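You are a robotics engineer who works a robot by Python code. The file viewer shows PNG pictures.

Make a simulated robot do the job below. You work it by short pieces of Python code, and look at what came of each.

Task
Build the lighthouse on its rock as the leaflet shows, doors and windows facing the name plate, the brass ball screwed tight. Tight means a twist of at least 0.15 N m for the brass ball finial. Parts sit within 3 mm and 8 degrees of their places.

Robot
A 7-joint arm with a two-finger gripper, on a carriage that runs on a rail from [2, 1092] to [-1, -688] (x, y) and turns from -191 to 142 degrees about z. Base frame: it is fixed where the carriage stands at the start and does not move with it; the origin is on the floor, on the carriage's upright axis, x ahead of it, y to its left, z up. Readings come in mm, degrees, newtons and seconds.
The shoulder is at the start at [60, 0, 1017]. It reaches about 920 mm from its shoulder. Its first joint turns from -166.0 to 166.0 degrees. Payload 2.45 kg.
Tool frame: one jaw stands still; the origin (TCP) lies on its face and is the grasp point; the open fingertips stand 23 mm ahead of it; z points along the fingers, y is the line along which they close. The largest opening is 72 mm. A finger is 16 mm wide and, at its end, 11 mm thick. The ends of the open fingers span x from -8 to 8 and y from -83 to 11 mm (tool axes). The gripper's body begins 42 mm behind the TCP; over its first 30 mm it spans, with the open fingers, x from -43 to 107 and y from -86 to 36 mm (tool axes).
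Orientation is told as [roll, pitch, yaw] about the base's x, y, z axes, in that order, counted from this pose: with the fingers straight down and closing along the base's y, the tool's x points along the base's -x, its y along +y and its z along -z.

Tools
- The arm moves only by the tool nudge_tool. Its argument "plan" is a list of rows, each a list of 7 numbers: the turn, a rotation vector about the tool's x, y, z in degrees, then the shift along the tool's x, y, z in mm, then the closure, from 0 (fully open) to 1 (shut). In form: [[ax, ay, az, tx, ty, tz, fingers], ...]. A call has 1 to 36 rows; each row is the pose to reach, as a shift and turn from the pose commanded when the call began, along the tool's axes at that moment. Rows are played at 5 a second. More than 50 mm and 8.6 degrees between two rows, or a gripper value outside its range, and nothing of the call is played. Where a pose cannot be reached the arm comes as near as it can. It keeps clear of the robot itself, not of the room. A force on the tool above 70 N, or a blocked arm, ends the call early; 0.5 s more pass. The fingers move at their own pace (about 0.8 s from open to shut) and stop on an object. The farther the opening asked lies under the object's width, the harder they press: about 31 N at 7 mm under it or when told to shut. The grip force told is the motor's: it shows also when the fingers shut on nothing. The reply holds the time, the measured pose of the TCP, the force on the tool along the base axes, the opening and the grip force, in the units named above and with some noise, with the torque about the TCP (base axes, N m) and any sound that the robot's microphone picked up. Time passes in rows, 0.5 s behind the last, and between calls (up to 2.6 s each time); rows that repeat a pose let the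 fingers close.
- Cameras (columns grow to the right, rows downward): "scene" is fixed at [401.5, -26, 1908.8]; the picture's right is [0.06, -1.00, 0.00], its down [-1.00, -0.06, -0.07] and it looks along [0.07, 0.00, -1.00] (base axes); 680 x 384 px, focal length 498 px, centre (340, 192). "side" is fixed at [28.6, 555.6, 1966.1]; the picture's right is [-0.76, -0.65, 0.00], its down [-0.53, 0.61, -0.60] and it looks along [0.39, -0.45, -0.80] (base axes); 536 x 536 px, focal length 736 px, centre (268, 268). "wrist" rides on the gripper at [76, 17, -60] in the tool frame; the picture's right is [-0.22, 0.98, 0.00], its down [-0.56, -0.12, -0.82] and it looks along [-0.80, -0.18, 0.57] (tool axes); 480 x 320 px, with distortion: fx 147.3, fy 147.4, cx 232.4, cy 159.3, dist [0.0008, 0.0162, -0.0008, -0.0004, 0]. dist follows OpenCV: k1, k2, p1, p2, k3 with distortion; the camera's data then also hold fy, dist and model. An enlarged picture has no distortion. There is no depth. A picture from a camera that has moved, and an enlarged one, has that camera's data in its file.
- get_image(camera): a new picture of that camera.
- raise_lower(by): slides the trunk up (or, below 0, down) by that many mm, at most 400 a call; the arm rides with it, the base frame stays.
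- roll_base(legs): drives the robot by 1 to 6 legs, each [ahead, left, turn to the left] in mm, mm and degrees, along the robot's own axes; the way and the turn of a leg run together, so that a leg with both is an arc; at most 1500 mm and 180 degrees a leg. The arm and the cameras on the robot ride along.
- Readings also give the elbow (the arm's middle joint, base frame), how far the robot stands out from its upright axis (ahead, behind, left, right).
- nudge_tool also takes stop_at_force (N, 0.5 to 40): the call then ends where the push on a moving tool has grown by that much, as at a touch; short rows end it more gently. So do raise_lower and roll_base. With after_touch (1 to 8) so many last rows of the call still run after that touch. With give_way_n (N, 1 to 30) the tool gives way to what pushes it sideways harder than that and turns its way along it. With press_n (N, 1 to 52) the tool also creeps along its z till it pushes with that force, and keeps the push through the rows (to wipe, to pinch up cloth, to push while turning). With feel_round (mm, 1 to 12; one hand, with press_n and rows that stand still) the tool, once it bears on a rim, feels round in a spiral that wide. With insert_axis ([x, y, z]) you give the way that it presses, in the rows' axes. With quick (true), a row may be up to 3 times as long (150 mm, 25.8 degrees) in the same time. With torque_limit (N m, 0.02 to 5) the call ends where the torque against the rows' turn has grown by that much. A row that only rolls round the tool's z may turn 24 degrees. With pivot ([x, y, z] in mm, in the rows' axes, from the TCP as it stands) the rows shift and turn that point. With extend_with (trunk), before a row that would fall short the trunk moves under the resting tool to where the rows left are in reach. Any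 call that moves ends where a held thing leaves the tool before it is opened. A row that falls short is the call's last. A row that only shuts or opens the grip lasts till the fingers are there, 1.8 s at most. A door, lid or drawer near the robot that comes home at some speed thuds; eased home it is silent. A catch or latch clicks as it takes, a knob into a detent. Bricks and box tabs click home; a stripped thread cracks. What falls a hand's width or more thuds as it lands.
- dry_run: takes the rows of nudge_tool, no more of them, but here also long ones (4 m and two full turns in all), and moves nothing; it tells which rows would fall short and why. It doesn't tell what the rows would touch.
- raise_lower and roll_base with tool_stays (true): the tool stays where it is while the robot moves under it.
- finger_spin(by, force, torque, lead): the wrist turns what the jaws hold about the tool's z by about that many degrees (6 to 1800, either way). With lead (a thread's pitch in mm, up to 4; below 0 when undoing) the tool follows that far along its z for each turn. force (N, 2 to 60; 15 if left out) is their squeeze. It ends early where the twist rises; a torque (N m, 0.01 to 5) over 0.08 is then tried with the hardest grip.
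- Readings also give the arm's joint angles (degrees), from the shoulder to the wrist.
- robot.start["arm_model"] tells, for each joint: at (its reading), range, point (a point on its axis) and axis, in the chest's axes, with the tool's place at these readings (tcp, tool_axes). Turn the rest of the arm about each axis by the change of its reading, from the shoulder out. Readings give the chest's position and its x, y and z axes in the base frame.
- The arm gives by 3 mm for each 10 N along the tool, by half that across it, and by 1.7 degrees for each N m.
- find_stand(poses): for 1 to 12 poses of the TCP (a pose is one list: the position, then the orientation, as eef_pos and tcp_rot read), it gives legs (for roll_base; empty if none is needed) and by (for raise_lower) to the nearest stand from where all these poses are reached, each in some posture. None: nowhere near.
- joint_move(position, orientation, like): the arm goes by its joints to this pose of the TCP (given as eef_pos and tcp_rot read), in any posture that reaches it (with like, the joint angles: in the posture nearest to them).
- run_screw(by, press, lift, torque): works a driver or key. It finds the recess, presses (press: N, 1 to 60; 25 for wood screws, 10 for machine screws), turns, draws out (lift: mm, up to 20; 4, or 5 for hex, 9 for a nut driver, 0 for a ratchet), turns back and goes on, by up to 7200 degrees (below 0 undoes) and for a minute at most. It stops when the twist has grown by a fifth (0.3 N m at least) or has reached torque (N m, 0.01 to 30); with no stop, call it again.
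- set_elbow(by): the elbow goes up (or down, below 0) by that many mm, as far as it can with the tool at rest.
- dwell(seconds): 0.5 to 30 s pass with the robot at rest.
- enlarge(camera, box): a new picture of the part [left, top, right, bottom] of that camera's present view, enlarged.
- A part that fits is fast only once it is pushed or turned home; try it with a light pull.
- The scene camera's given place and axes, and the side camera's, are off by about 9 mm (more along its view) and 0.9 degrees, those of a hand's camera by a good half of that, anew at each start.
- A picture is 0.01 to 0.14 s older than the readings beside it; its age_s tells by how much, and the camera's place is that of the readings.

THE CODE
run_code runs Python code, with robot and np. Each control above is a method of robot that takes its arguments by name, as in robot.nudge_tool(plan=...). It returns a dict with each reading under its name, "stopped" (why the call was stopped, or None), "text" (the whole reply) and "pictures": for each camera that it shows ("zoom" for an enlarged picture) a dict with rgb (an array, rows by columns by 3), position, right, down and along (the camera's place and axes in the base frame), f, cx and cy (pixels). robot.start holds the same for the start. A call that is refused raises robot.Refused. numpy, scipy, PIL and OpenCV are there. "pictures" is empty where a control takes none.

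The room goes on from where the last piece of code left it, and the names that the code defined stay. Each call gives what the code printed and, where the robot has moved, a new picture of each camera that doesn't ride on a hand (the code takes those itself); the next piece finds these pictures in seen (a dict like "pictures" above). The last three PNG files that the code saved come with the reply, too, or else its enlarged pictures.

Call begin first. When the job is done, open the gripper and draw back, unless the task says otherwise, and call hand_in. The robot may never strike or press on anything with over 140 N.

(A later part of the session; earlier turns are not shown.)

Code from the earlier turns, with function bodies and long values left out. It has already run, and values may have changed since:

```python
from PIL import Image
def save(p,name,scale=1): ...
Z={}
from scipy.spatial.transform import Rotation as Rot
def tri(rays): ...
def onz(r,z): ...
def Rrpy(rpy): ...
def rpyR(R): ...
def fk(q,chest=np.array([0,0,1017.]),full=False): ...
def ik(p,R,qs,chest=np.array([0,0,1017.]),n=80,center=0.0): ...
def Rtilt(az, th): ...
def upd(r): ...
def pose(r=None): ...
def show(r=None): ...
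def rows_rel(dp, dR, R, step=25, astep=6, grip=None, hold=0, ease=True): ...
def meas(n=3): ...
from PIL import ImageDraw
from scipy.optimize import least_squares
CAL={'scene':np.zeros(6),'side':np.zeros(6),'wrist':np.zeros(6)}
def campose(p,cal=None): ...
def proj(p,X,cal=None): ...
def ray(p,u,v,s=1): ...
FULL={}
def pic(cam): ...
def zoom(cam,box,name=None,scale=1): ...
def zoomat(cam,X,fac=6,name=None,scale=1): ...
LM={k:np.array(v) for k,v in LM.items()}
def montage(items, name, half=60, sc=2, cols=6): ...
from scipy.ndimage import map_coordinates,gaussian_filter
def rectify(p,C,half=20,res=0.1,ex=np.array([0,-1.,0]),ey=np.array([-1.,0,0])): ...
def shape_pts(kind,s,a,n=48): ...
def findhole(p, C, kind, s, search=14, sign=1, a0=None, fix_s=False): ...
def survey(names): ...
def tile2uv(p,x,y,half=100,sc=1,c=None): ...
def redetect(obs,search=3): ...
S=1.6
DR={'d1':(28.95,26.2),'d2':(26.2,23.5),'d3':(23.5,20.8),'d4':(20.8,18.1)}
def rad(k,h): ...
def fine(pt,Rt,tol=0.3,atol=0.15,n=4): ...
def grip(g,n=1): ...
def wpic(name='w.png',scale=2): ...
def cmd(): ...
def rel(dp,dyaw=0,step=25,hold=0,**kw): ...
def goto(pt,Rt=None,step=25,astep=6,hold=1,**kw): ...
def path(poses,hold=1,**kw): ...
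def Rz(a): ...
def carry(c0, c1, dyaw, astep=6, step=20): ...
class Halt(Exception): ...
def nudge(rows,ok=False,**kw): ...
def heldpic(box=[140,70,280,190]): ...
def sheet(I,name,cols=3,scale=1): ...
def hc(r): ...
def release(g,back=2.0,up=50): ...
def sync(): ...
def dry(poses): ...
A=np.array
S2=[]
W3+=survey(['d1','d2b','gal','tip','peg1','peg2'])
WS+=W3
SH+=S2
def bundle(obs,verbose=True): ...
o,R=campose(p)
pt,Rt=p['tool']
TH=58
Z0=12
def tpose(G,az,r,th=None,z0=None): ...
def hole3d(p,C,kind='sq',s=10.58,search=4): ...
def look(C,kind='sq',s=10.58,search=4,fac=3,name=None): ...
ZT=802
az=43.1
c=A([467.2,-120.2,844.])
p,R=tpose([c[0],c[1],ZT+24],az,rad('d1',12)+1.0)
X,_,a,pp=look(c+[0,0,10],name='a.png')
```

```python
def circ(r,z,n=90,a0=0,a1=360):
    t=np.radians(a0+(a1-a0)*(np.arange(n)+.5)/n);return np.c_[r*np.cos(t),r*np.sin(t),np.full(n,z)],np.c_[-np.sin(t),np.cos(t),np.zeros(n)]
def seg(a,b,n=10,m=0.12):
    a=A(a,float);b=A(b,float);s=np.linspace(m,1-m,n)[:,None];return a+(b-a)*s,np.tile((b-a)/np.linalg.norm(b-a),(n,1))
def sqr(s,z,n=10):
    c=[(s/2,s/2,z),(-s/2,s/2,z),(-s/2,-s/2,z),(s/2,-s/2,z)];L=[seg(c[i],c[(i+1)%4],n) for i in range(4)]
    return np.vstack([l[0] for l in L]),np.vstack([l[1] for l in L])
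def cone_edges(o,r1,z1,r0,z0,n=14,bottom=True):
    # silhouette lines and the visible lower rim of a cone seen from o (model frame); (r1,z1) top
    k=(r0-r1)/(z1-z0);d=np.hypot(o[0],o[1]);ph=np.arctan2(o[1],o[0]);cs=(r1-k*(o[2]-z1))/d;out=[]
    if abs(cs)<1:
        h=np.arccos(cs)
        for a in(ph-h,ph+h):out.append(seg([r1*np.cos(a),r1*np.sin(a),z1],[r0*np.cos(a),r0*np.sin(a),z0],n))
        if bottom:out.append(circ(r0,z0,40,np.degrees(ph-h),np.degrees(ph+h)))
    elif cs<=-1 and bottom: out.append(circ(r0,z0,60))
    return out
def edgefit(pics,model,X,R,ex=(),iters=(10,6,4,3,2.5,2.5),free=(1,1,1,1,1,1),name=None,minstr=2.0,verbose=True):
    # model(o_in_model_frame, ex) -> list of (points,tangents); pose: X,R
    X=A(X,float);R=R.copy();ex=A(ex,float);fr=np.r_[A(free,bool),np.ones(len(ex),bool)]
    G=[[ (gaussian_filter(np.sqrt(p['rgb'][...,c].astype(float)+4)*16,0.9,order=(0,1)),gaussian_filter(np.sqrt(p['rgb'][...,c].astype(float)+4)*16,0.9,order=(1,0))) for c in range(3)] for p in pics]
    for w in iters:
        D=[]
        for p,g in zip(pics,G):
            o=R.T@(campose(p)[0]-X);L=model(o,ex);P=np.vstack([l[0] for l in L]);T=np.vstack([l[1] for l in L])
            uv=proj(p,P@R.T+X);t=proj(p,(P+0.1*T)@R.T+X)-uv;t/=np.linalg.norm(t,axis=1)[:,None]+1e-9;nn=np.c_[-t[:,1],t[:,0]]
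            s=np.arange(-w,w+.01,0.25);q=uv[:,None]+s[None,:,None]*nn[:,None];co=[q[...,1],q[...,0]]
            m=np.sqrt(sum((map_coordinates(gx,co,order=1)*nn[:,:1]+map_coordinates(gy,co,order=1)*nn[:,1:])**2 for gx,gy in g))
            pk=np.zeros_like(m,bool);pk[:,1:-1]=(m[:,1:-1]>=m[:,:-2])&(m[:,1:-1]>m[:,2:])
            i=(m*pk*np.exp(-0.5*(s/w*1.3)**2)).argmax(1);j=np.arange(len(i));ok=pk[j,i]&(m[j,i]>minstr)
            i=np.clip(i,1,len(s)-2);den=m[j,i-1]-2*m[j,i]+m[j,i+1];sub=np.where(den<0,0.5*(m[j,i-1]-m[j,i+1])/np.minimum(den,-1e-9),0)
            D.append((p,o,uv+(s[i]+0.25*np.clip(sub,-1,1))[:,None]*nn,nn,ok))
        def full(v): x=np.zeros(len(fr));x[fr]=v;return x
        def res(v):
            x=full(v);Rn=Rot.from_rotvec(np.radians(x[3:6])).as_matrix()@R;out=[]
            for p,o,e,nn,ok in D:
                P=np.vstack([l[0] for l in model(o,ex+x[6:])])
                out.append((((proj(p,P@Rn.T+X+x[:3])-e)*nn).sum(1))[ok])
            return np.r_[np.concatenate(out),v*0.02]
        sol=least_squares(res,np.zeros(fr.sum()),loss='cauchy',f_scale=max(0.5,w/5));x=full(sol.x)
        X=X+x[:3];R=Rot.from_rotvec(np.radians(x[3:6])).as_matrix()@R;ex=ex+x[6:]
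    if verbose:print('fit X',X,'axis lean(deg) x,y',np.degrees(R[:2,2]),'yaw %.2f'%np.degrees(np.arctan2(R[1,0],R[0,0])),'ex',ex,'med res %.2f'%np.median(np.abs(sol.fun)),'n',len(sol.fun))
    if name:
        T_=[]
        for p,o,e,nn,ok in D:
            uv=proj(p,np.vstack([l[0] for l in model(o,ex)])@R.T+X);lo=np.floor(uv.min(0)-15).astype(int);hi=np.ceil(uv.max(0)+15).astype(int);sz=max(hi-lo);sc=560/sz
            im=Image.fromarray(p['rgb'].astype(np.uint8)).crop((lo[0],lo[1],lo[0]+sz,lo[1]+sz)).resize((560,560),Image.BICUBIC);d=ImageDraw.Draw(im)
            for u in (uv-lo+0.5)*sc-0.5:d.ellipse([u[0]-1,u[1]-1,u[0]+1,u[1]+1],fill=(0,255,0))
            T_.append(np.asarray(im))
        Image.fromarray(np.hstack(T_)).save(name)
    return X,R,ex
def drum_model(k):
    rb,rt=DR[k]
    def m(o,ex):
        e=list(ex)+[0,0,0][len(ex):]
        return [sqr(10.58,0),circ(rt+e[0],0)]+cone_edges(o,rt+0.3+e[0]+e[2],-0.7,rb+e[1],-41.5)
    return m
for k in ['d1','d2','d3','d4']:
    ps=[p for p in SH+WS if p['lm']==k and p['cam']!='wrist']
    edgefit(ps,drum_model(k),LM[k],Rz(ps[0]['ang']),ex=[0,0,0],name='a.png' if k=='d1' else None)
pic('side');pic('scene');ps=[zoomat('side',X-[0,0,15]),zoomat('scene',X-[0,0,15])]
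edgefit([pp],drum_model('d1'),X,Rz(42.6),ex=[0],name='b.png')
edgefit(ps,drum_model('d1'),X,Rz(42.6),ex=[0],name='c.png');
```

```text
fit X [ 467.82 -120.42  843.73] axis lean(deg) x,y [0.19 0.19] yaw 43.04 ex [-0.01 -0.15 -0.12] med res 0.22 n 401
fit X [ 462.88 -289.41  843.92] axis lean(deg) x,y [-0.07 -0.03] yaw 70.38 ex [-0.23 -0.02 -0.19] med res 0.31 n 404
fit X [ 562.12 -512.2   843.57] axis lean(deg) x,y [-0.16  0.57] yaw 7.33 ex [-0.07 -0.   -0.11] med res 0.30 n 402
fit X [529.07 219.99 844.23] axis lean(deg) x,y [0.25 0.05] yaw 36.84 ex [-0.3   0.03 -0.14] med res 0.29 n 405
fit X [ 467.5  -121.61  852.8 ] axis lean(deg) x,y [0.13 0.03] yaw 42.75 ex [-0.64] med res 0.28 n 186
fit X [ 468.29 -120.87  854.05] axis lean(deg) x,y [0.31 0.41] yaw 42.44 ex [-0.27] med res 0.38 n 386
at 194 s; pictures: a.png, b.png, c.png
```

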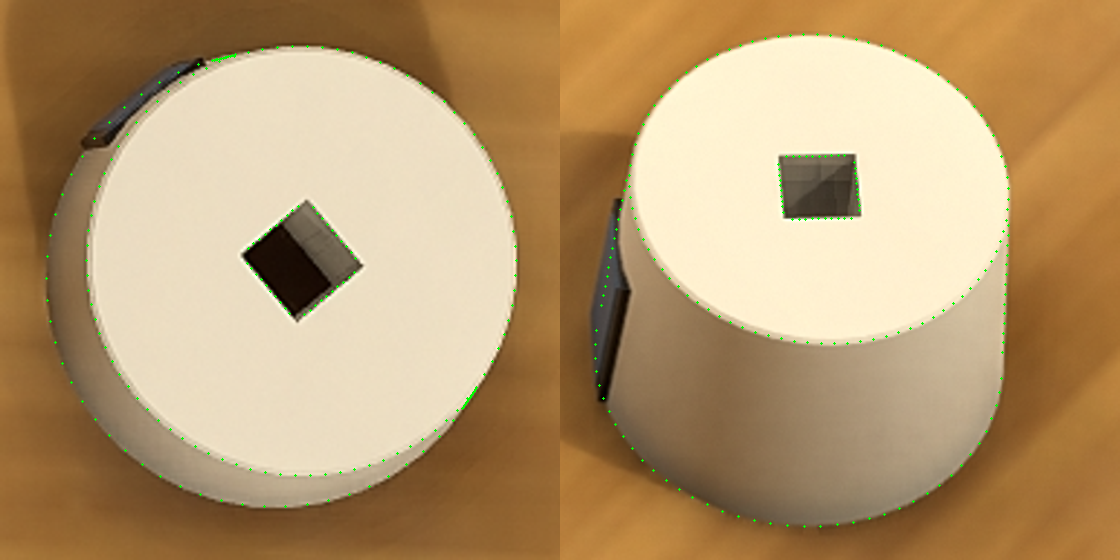

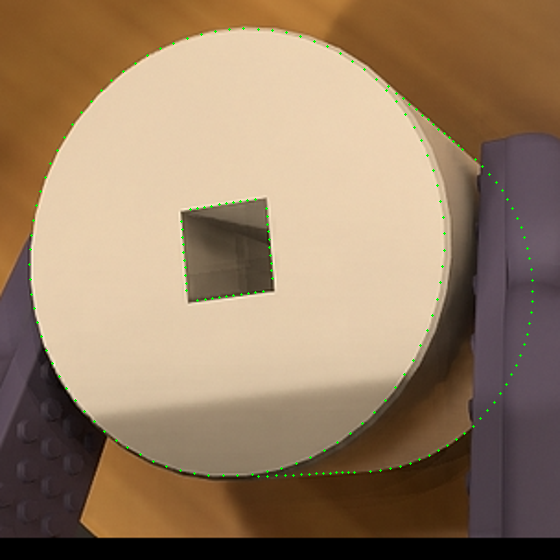

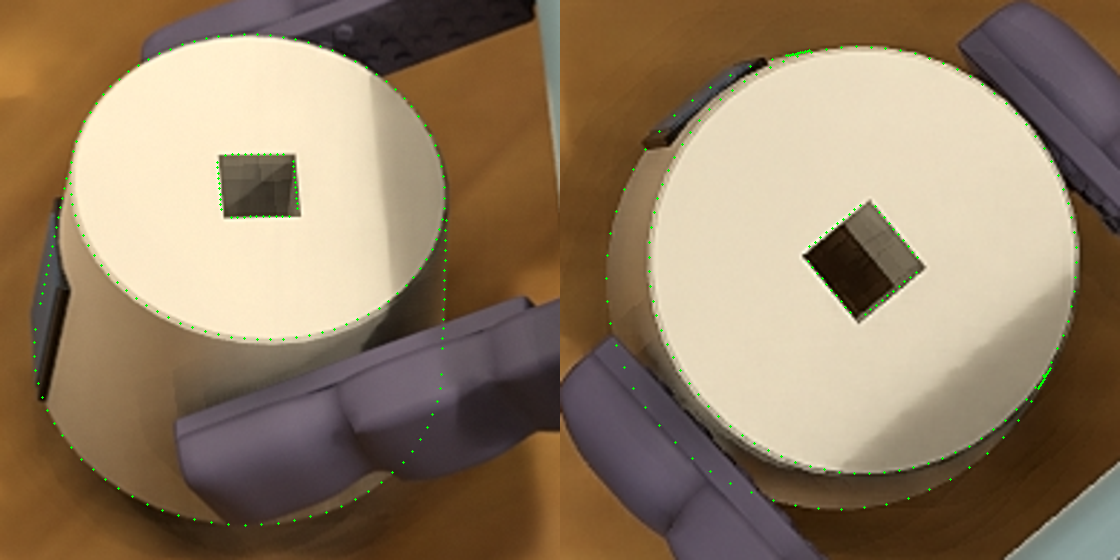

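```python
def _tool(r): return A(r['eef_pos'],float),Rrpy(r['tcp_rot'])
def pic(cam):
    r=robot.get_image(camera=cam);p=dict(r['pictures'][cam]);p['cam']=cam;p['tool']=_tool(r) if 'eef_pos' in r else pose();FULL[cam]=p;return p
def zoom(cam,box,name=None,scale=1):
    r=robot.enlarge(camera=cam,box=[int(b) for b in box]);p=dict(r['pictures']['zoom']);p['cam']=cam;p['tool']=_tool(r) if 'eef_pos' in r else pose()
    if cam=='wrist':
        Rt=p['tool'][1];p['tool']=(A(p['position'])-Rt@CAMT,Rt)
    if name: save(p,name,scale)
    return p
w=pic('wrist');CAMT=w['tool'][1].T@(w['position']-w['tool'][0]);print(CAMT, w['tool'][0],pose()[0])
def post_model(zlo=-240,rod=True,sq=True):
    # origin: the tip's flat top; ex: square side, rod radius
    def m(o,ex):
        s=(10+(ex[0] if len(ex) else 0))/2;r=2.85+(ex[1] if len(ex)>1 else 0);L=[]
        if sq:
            for cx,cy in[(1,1),(-1,1),(-1,-1),(1,-1)]:
                if o[0]*cx>s or o[1]*cy>s:L.append(seg([cx*s,cy*s,-75],[cx*s,cy*s,zlo],30,0.03))
        if rod:L+=cone_edges(o,r,-16,r,-68,n=20,bottom=False)
        L.append(circ(1.9,0,16))
        return L
    return m
def postpics(z=960,fac=4.5): return [zoomat('side',[634,-209.5,z],fac),zoomat('scene',[634,-209.5,z],6)]
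ps=postpics()
PX,PR,ex=edgefit(ps,post_model(),LM['tip'],Rz(6.6),ex=[0,0],iters=(5,4,3,2,2),free=(1,1,1,1,1,0),name='a.png')
print('axis at z=828',PX-PR[:,2]*243,'at 998',PX-PR[:,2]*73)
```

```text
[ 75.25  16.84 -58.36] [ 479.3 -148.3  841.5] [ 479.3 -148.3  841.5]
fit X [ 633.74 -208.85 1071.57] axis lean(deg) x,y [0.06 0.06] yaw 6.60 ex [-0.27 -0.06] med res 0.22 n 298
axis at z=828 [ 633.48 -209.12  828.57] at 998 [ 633.66 -208.93  998.57]
at 194 s; pictures: a.png
```

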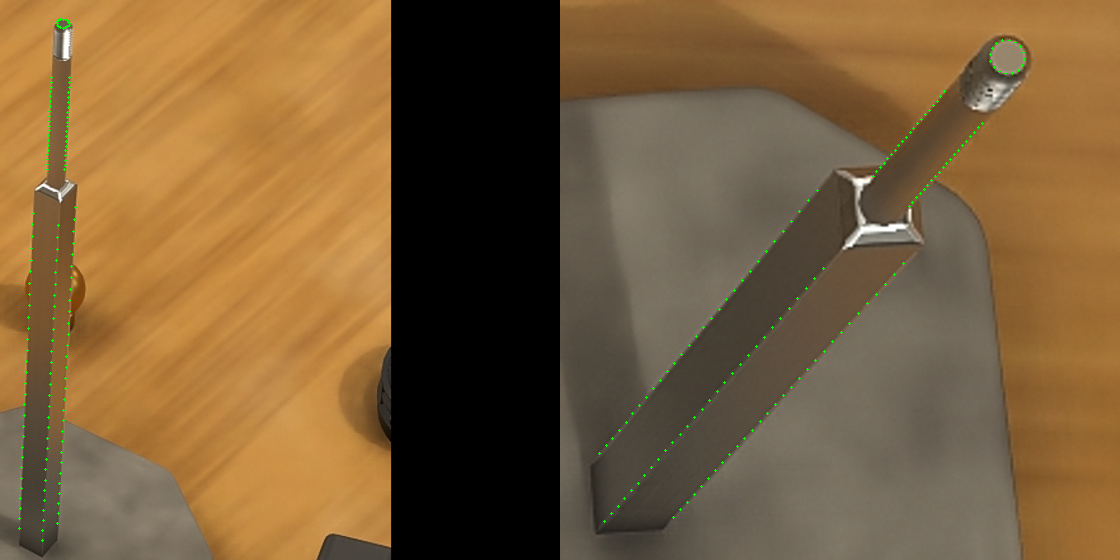

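```python
CAMT=A([76.,17,-60])
H={}
def held_set(X,R):
    pc,Rc=cmd();H['p']=Rc.T@(X-pc);H['R']=Rc.T@R
def held():
    pc,Rc=cmd();return pc+Rc@H['p'],Rc@H['R']
def held_pose(X,R):
    Rt=R@H['R'].T;return A(X,float)-Rt@H['p'],Rt
def held_goto(X,R,**kw): return goto(*held_pose(X,R),**kw)
def measure(model,ex=[0],name='a.png',dz=15,cams=('side','scene'),**kw):
    X,R=held();ps=[zoomat(c,X-[0,0,dz]) for c in cams]
    X2,R2,e=edgefit(ps,model,X,R,ex=ex,name=name,**kw);print('   expected',X,'diff',X2-X);held_set(X2,R2);return X2,R2
held_set(A([468.29,-120.87,854.05]),Rz(42.5))
POST=A([633.7,-208.9]);HEAD=6.6
held_goto([468.3,-120.9,1122],Rz(42.5),step=15);show()
held_goto([*POST,1122],Rz(HEAD),step=12,astep=3);show()
X,R=measure(drum_model('d1'))
```

```text
t 198.7 p [ 481.2 -149.1 1110.5] rot [   0.5   58.  -136.4] F [-0.3 -1.1 -0.4] M [-0.01  0.01  0.04] gap 54.0 gf 29.7 stop None
    q [ 20.7  15.5 -22.2 119.2  49.7  81.8  27.4] chest [  -0.    -0.1 1018.9]
t 202.3 p [ 626.1 -237.2 1107.3] rot [   0.    57.8 -173.1] F [-0.1  0.2 -0.7] M [-0.01  0.01 -0.03] gap 54.0 gf 31.2 stop None
    q [ 10.3  27.5 -29.3 102.4  81.2  51.2  56.7] chest [   0.2   -0.2 1018.9]
fit X [ 633.27 -208.82 1120.26] axis lean(deg) x,y [ 0.42 -0.16] yaw 6.44 ex [-0.4] med res 0.30 n 339
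   expected [ 633.58 -208.5  1120.74] diff [-0.31 -0.31 -0.49]
at 202 s; pictures: scene, side, a.png
```

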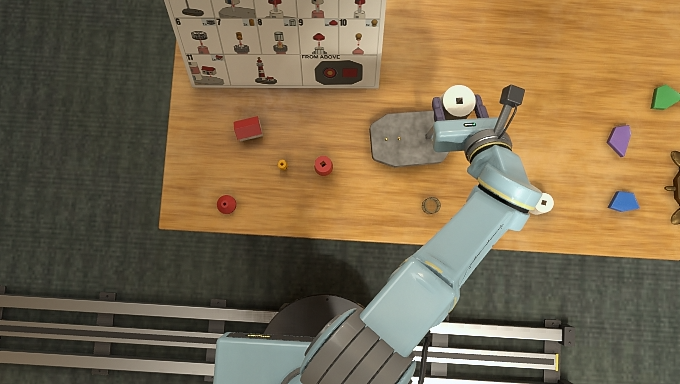

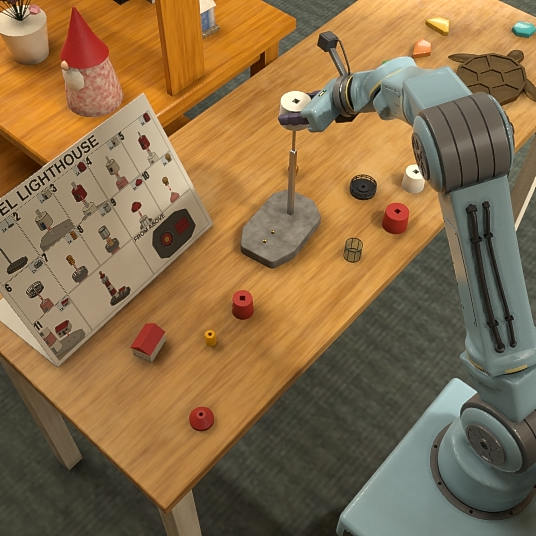

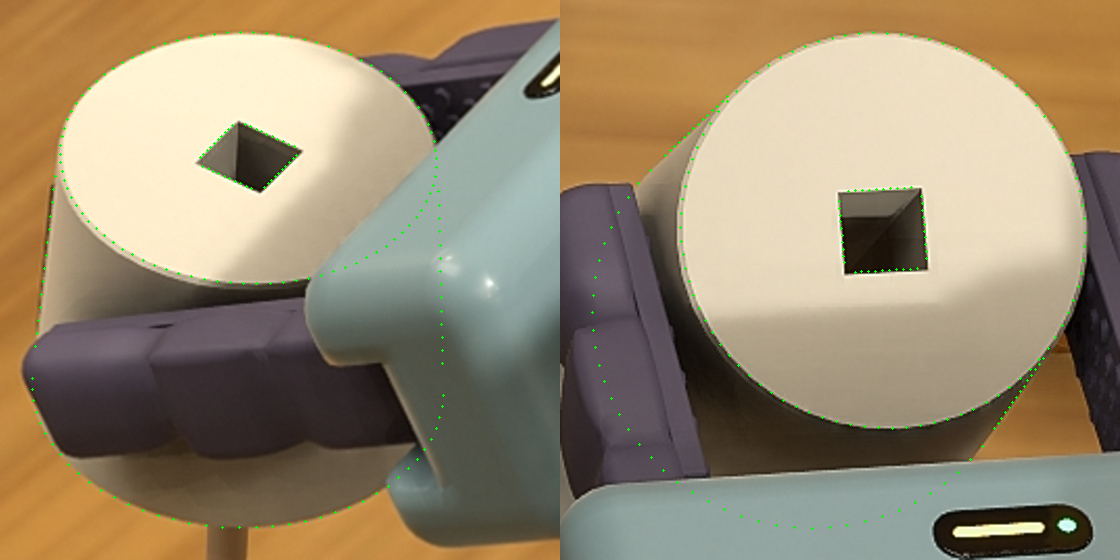

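```python
def hmove(dp,step=5,force=3,**kw):
    r=rel(dp,step=step,hold=2,k=0,stop_at_force=force,ok=True,**kw);show();return r
X,R=held()
r=hmove([POST[0]+0.3-X[0],POST[1]-X[1],-18],step=4)
if not r['stopped']:
    r=hmove([0,0,1046-held()[0][2]],step=5)
X,R=measure(drum_model('d1'));wpic('b.png');
```

```text
t 204.3 p [ 628.5 -238.3 1091.7] rot [   0.    57.8 -173.1] F [ 0.2  0.6 -0.9] M [-0.01  0.    0.  ] gap 54.0 gf 31.1 stop None
    q [ 10.9  28.9 -28.6 103.6  84.1  51.4  53. ] chest [   0.1   -0.2 1018.9]
t 207.7 p [ 625.9 -237.  1034.7] rot [   0.    57.8 -173.1] F [-0.5 -0.5 -0.6] M [-0.02 -0.05  0.  ] gap 54.0 gf 30.8 stop None
    q [ 12.2  33.7 -26.9 107.   93.2  53.3  41.4] chest [   0.1   -0.2 1018.9]
fit X [ 633.58 -209.54 1046.72] axis lean(deg) x,y [ 0.68 -0.28] yaw 6.12 ex [-0.34] med res 0.33 n 337
   expected [ 634.  -208.9 1046. ] diff [-0.42 -0.64  0.72]
at 208 s; pictures: scene, side, a.png, b.png
```

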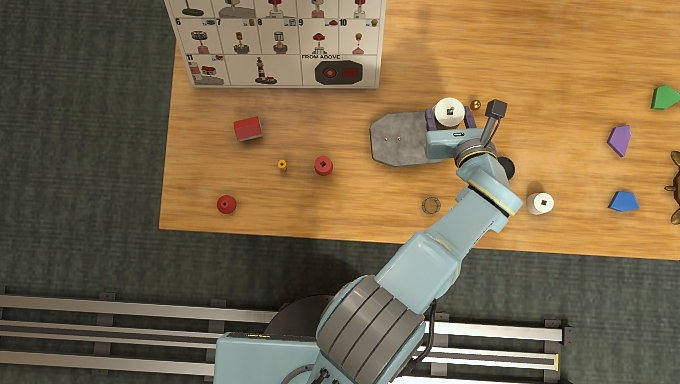

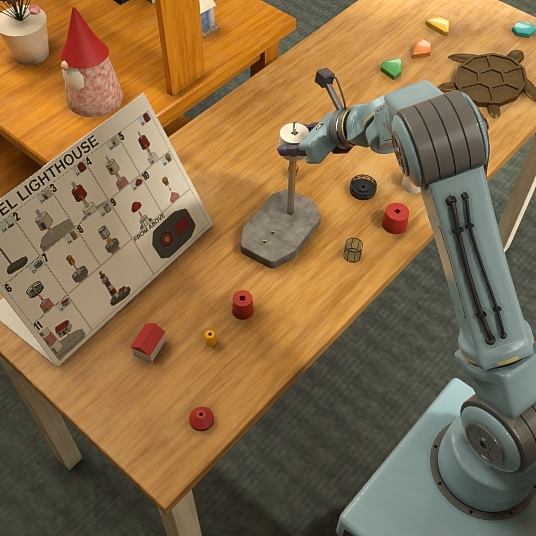

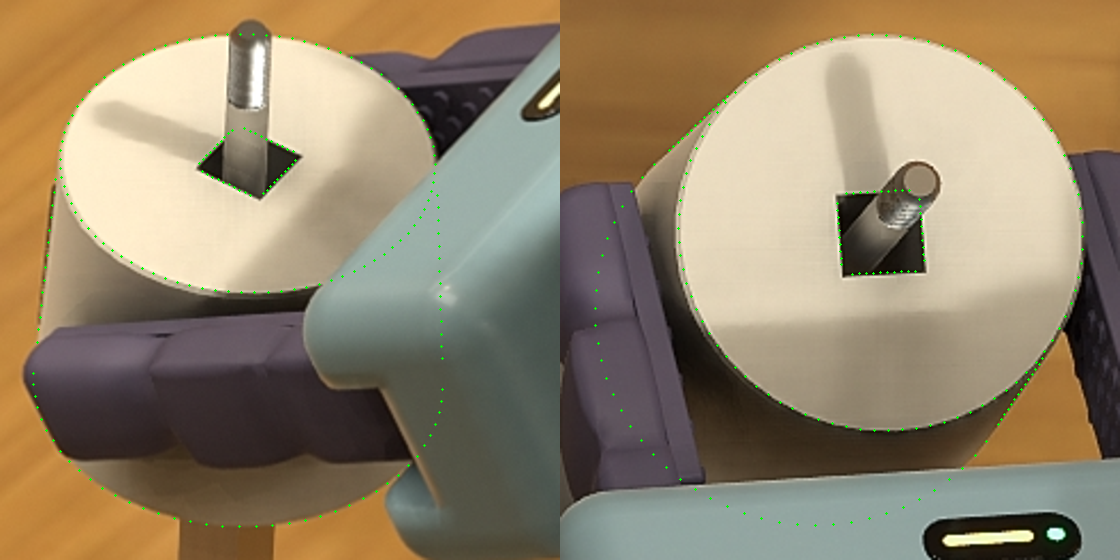

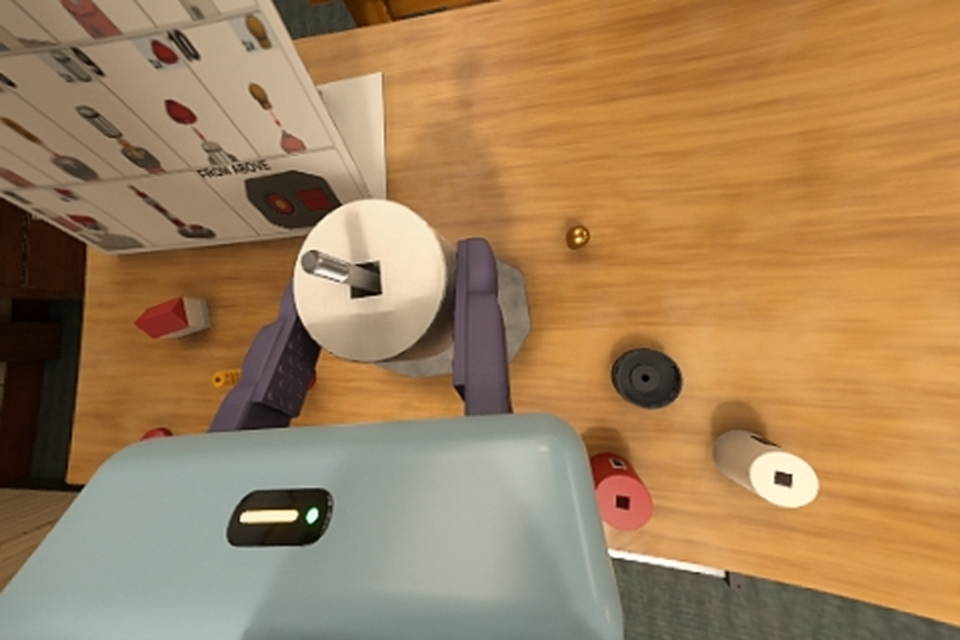

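```python
def leanR(lx,ly,yaw): return Rot.from_rotvec(np.radians([-ly,lx,0])).as_matrix()@Rz(yaw)
held_goto([*POST,1046],leanR(0.15,0.05,HEAD),k=0,hold=2);show()
X,R=measure(drum_model('d1'))
r=hmove([POST[0]-X[0],POST[1]-X[1],-2],step=1)
if not r['stopped']: r=hmove([0,0,-14],step=2)
X,R=measure(drum_model('d1'))
```

```text
t 208.7 p [ 628.2 -237.7 1033.3] rot [   0.9   58.4 -171.6] F [ 0.5  0.  -1.1] M [ 0.   -0.01 -0.03] gap 54.0 gf 30.6 stop None
    q [ 12.4  33.8 -26.8 107.1  93.7  53.9  39.8] chest [   0.1   -0.3 1018.9]
fit X [ 633.65 -209.21 1045.78] axis lean(deg) x,y [0.22 0.22] yaw 7.40 ex [-0.31] med res 0.35 n 336
   expected [ 633.7 -208.9 1046. ] diff [-0.05 -0.31 -0.22]
t 210.3 p [ 628.  -236.6 1030.6] rot [   0.9   58.4 -171.6] F [ 0.4 -0.7 -1. ] M [-0.05 -0.02  0.01] gap 54.0 gf 30.0 stop None
    q [ 12.4  34.1 -26.7 107.2  94.1  53.9  39.3] chest [   0.1   -0.2 1018.9]
t 212.9 p [ 628.  -237.7 1017.2] rot [   0.8   58.4 -171.6] F [ 0.5  0.8 -1. ] M [-0.01 -0.01 -0.01] gap 54.0 gf 31.0 stop None
    q [ 12.7  35.4 -26.4 107.7  95.9  54.7  36.8] chest [   0.1   -0.2 1018.9]
fit X [ 633.98 -208.97 1029.84] axis lean(deg) x,y [0.19 0.21] yaw 7.07 ex [-0.29] med res 0.37 n 336
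   expected [ 633.7  -208.9  1029.78] diff [ 0.28 -0.07  0.06]
at 213 s; pictures: scene, side, a.png
```

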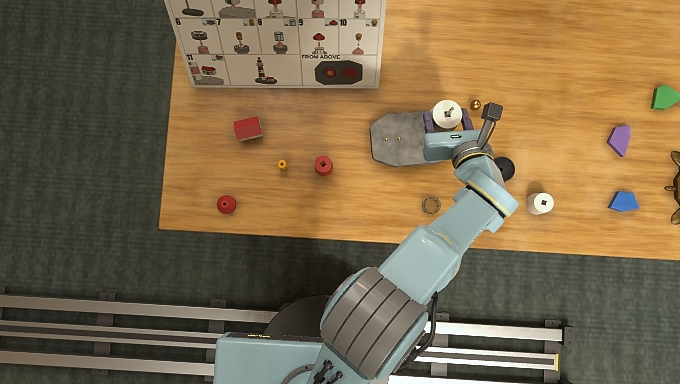

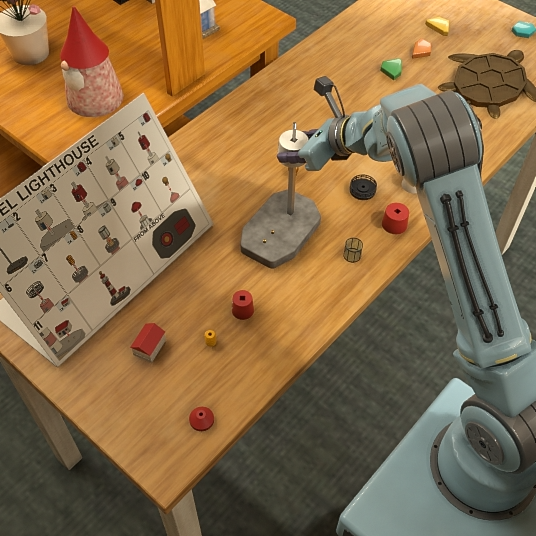

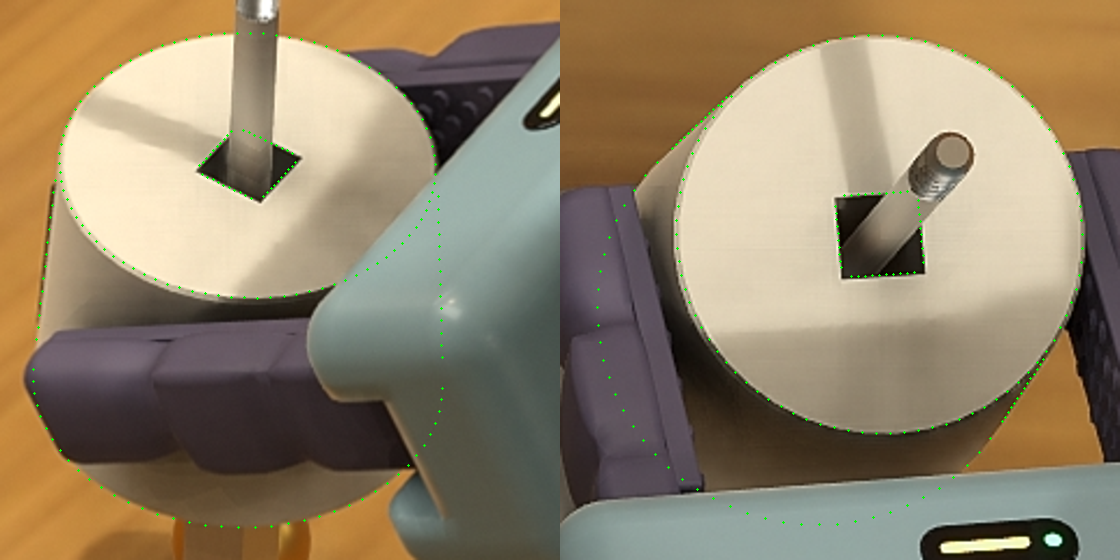

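```python
def slide(k,ztop,stage=30,step=5):
    while held()[0][2]>ztop+0.5:
        X,R=held();e=np.clip(POST-X[:2],-0.8,0.8)
        r=hmove([e[0],e[1],max(-stage,ztop-X[2])],step=step,force=4)
        X,R=measure(drum_model(k))
        if r['stopped'] or np.linalg.norm(X[:2]-POST)>1.3: return False
    return True
print(slide('d1',965));wpic('b.png');zoomat('side',[634,-209,1020],4,'c.png',1.5);
```

```text
t 215.3 p [ 627.3 -236.8  988. ] rot [   0.8   58.4 -171.6] F [ 0.   0.4 -1. ] M [ 0.02 -0.01 -0.01] gap 54.0 gf 30.7 stop None
    q [ 13.2  38.4 -25.7 108.9  99.8  56.6  31.3] chest [   0.1   -0.2 1018.9]
fit X [ 633.5  -208.68  999.96] axis lean(deg) x,y [0.4  0.23] yaw 6.25 ex [-0.26] med res 0.41 n 335
   expected [ 633.7  -208.9   999.84] diff [-0.2   0.22  0.12]
t 217.7 p [ 627.6 -237.4  957.7] rot [   0.9   58.4 -171.6] F [-0.9  0.5 -0.8] M [-0.04  0.01  0.01] gap 54.0 gf 30.6 stop None
    q [ 13.7  41.8 -25.  109.5 103.1  58.8  26.2] chest [   0.1   -0.2 1018.9]
fit X [ 633.51 -208.77  969.58] axis lean(deg) x,y [0.13 0.47] yaw 6.74 ex [-0.3] med res 0.42 n 307
   expected [ 633.7  -208.9   969.96] diff [-0.19  0.13 -0.38]
t 218.5 p [ 629.  -238.   953.2] rot [   0.8   58.4 -171.6] F [ 0.3 -0.2 -1.6] M [-0.04  0.01  0.01] gap 54.0 gf 30.8 stop None
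    q [ 13.8  42.3 -24.9 109.5 103.6  59.2  25.5] chest [   0.1   -0.2 1018.9]
fit X [ 633.79 -208.89  964.94] axis lean(deg) x,y [0.22 0.41] yaw 6.16 ex [-0.3] med res 0.35 n 308
   expected [ 633.7 -208.9  965. ] diff [ 0.09  0.01 -0.06]
True
at 219 s; pictures: scene, side, a.png, b.png, c.png
```

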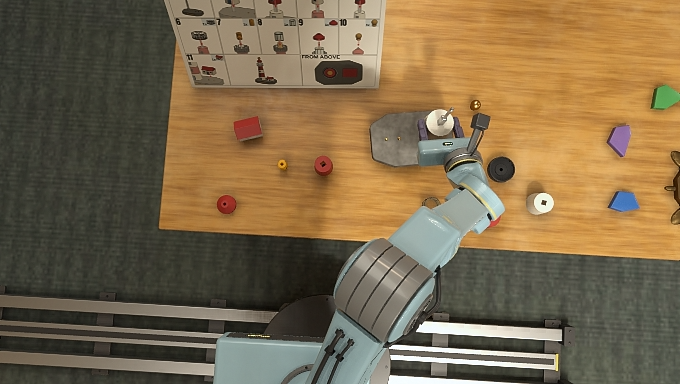

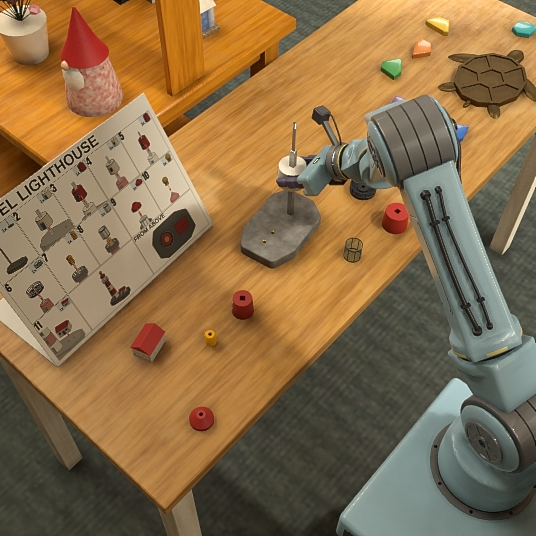

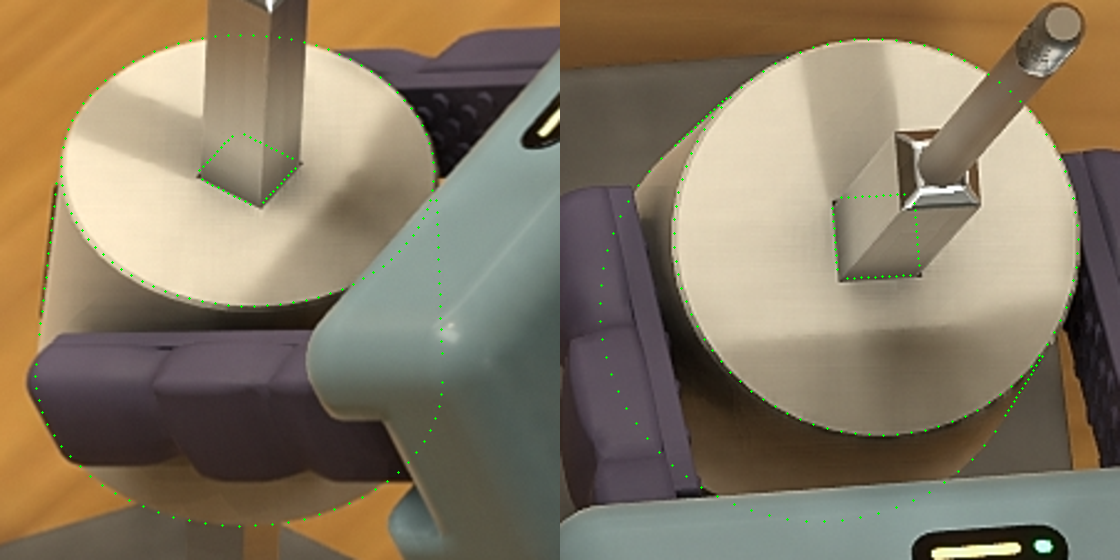

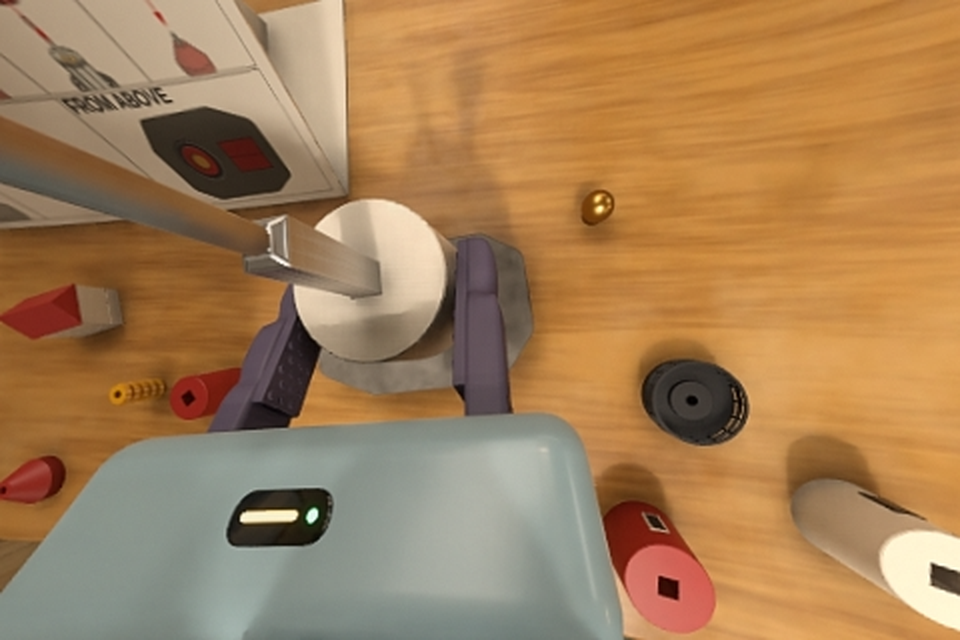

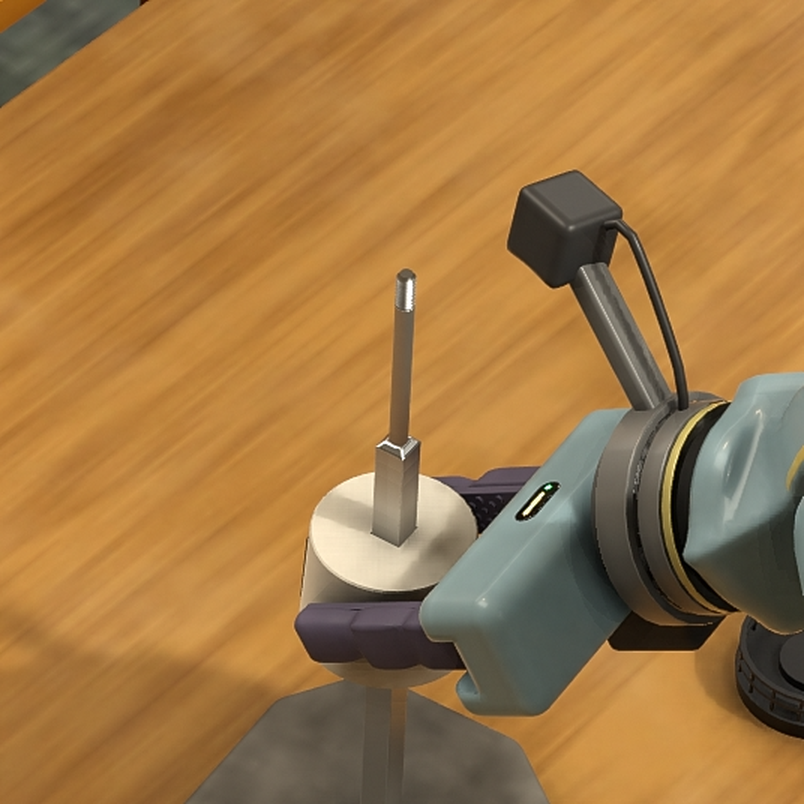

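```python
if slide('d1',876):
    r=hmove([0,0,-10],step=1.5,force=3)
    X,R=measure(drum_model('d1'))
zoomat('side',[634,-209,870],4,'c.png',1.5);
```

```text
t 220.9 p [ 628.7 -238.8  923.5] rot [   0.9   58.4 -171.6] F [ 0.4 -0.2 -0.7] M [-0.03 -0.02 -0.02] gap 54.0 gf 30.2 stop None
    q [ 14.3  45.8 -24.3 109.6 106.3  61.3  21.2] chest [   0.1   -0.2 1018.9]
fit X [ 633.99 -209.14  935.5 ] axis lean(deg) x,y [0.06 0.62] yaw 4.95 ex [-0.29] med res 0.40 n 314
   expected [ 633.7  -208.9   934.94] diff [ 0.29 -0.24  0.56]
t 223.3 p [ 627.8 -236.9  894.2] rot [   0.9   58.4 -171.6] F [-0.2  0.  -1.1] M [-0.03  0.    0.  ] gap 54.0 gf 30.8 stop None
    q [ 14.7  49.3 -23.6 109.6 108.9  63.6  17.1] chest [   0.1   -0.2 1018.9]
fit X [ 633.44 -208.9   905.48] axis lean(deg) x,y [0.1  0.52] yaw 6.12 ex [-0.3] med res 0.36 n 319
   expected [ 633.7 -208.9  905.5] diff [-0.26  0.   -0.02]
t 225.5 p [ 627.6 -237.2  862.9] rot [   0.9   58.4 -171.6] F [ 0.1  0.1 -0.6] M [-0.02  0.    0.06] gap 54.0 gf 30.5 stop None
    q [ 15.2  53.  -22.9 108.9 111.   65.8  13.6] chest [   0.1   -0.2 1018.9]
fit X [ 633.46 -209.13  875.77] axis lean(deg) x,y [0.17 0.53] yaw 5.38 ex [-0.26] med res 0.34 n 316
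   expected [ 633.7 -208.9  876. ] diff [-0.24 -0.23 -0.23]
STOPPED: stopped in row 7: the force on the tool changed by as much as was asked; the commanded pose now lies on the row's line, as far along as the tool got
t 227.5 p [ 627.8 -238.   857.4] rot [   0.8   58.3 -171.8] F [ 0.1 -0.4  0.7] M [0.05 0.   0.  ] gap 54.0 gf 30.4 stop stopped in row 7: the force on the tool changed by as much as was asked; the commanded pose now lies on the row's line, as far along as the tool got
    q [ 15.3  53.8 -22.7 108.7 111.3  66.2  13.1] chest [   0.1   -0.2 1018.9]
fit X [ 633.7  -209.13  869.74] axis lean(deg) x,y [0.43 0.36] yaw 4.96 ex [-0.24] med res 0.33 n 316
   expected [ 633.73 -210.18  869.54] diff [-0.03  1.04  0.2 ]
at 228 s; pictures: scene, side, a.png, c.png
```

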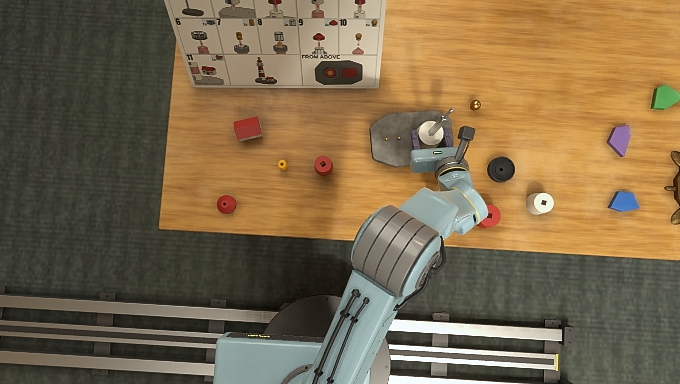

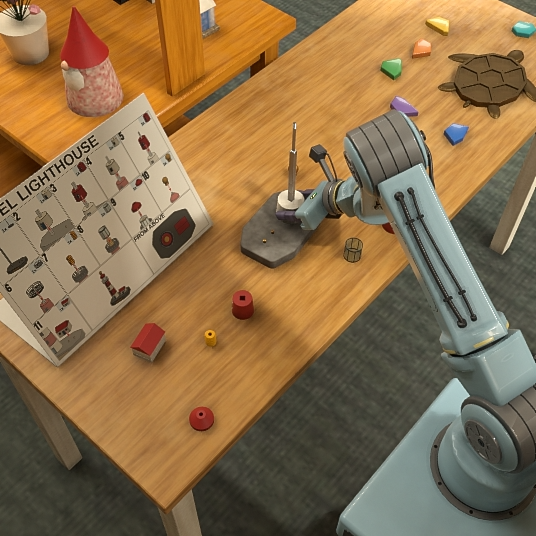

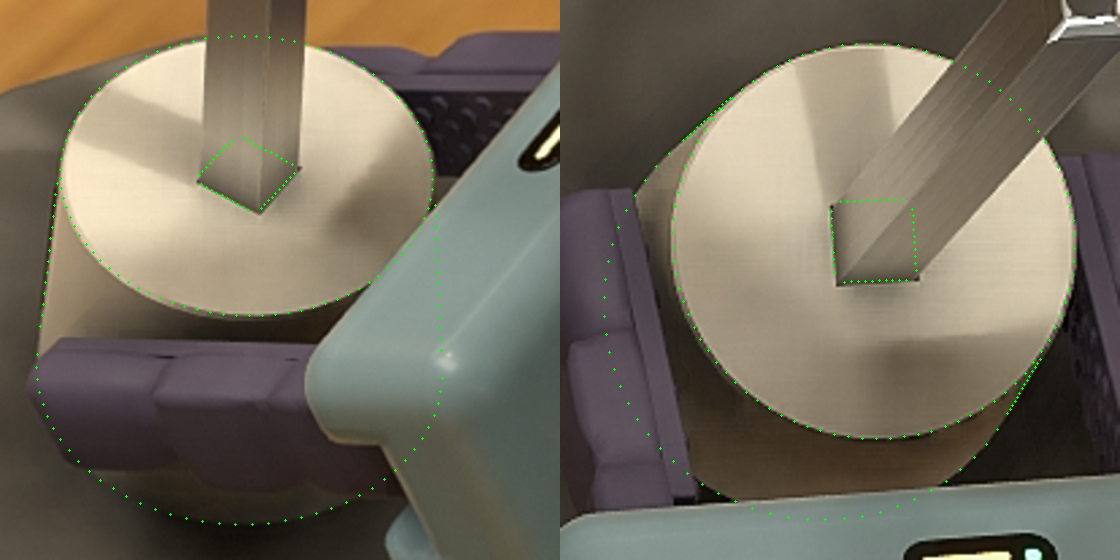

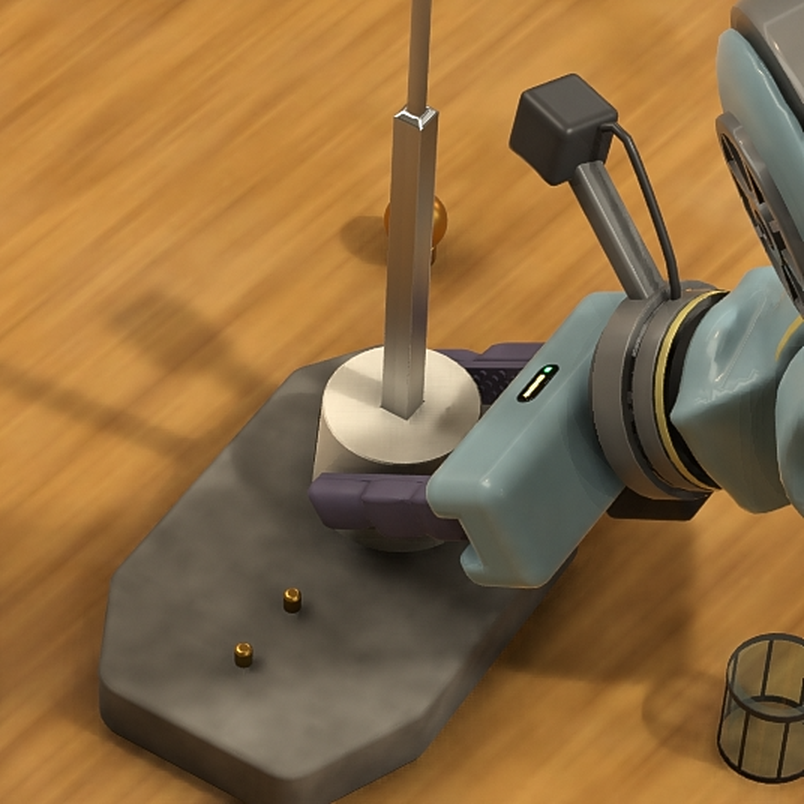

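```python
def unhand(g,side=4,back=70):
    grip(g,2);p,R=cmd();rel(R[:,1]*side,hold=1);rel(-R[:,2]*back,step=12,stop_at_force=6);show()
def chk_post(zlo):
    global POST
    X,R,ex=edgefit(postpics(),post_model(zlo-1071.5),A([*POST,1071.5]),Rz(HEAD),ex=[-0.2,0],iters=(5,4,3,2,2),free=(1,1,1,1,1,0),name='c.png')
    return X
unhand(0.03)
rel([-30,-20,50])
def hover(k,c,az):
    p,R=tpose([c[0],c[1],ZT+24],az,rad(k,12)+1.1)
    dry([(p+[0,0,110],R),(p,R),(p+[0,0,280],R),tpose([*POST,1110],6.6,25),tpose([*POST,890],6.6,25)])
    goto(p+[0,0,110],R);goto(p+[0,0,40],R);show();return p,R
p,R=hover('d2',LM['d2b'],-4.8)
look(LM['d2b'],name='a.png');chk_post(880)
edgefit([zoomat(c,[*POST,850]) for c in('side','scene')],drum_model('d1'),[*POST,869.8],Rz(HEAD),ex=[0],name='b.png');
```

```text
t 232.2 p [ 568.1 -248.3  894.3] rot [   0.8   58.3 -171.8] F [-0.5 -0.1 -0.2] M [0.   0.06 0.  ] gap 70.0 gf 0.0 stop None
    q [ 18.7  46.6 -24.1 118.3 105.3  70.2   8.8] chest [   0.1   -0.2 1018.9]
every row is in reach
t 237.2 p [ 456.5 -369.9  873.4] rot [ -0.1  57.8 175.1] F [0.6 0.2 0.5] M [ 0.   -0.03 -0.02] gap 70.0 gf 0.0 stop None
    q [ 34.9  49.4 -27.3 120.5  99.3  78.5   3.6] chest [   0.1   -0.1 1018.9]
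wrist: 3d [ 469.22 -344.46  845.43] on plane [ 469.51 -343.98  844.05] size 10.70 ang 84.65 sc 0.99 tool [-18.54 -26.61  23.91] cmd-meas [-0.42  0.23 -0.95]
fit X [ 633.74 -208.84 1071.57] axis lean(deg) x,y [0.05 0.1 ] yaw 6.60 ex [-0.18 -0.06] med res 0.22 n 295
fit X [ 633.45 -208.75  869.68] axis lean(deg) x,y [0.06 0.35] yaw 5.17 ex [-0.11] med res 0.30 n 355
at 237 s; pictures: scene, side, a.png, c.png, b.png
```

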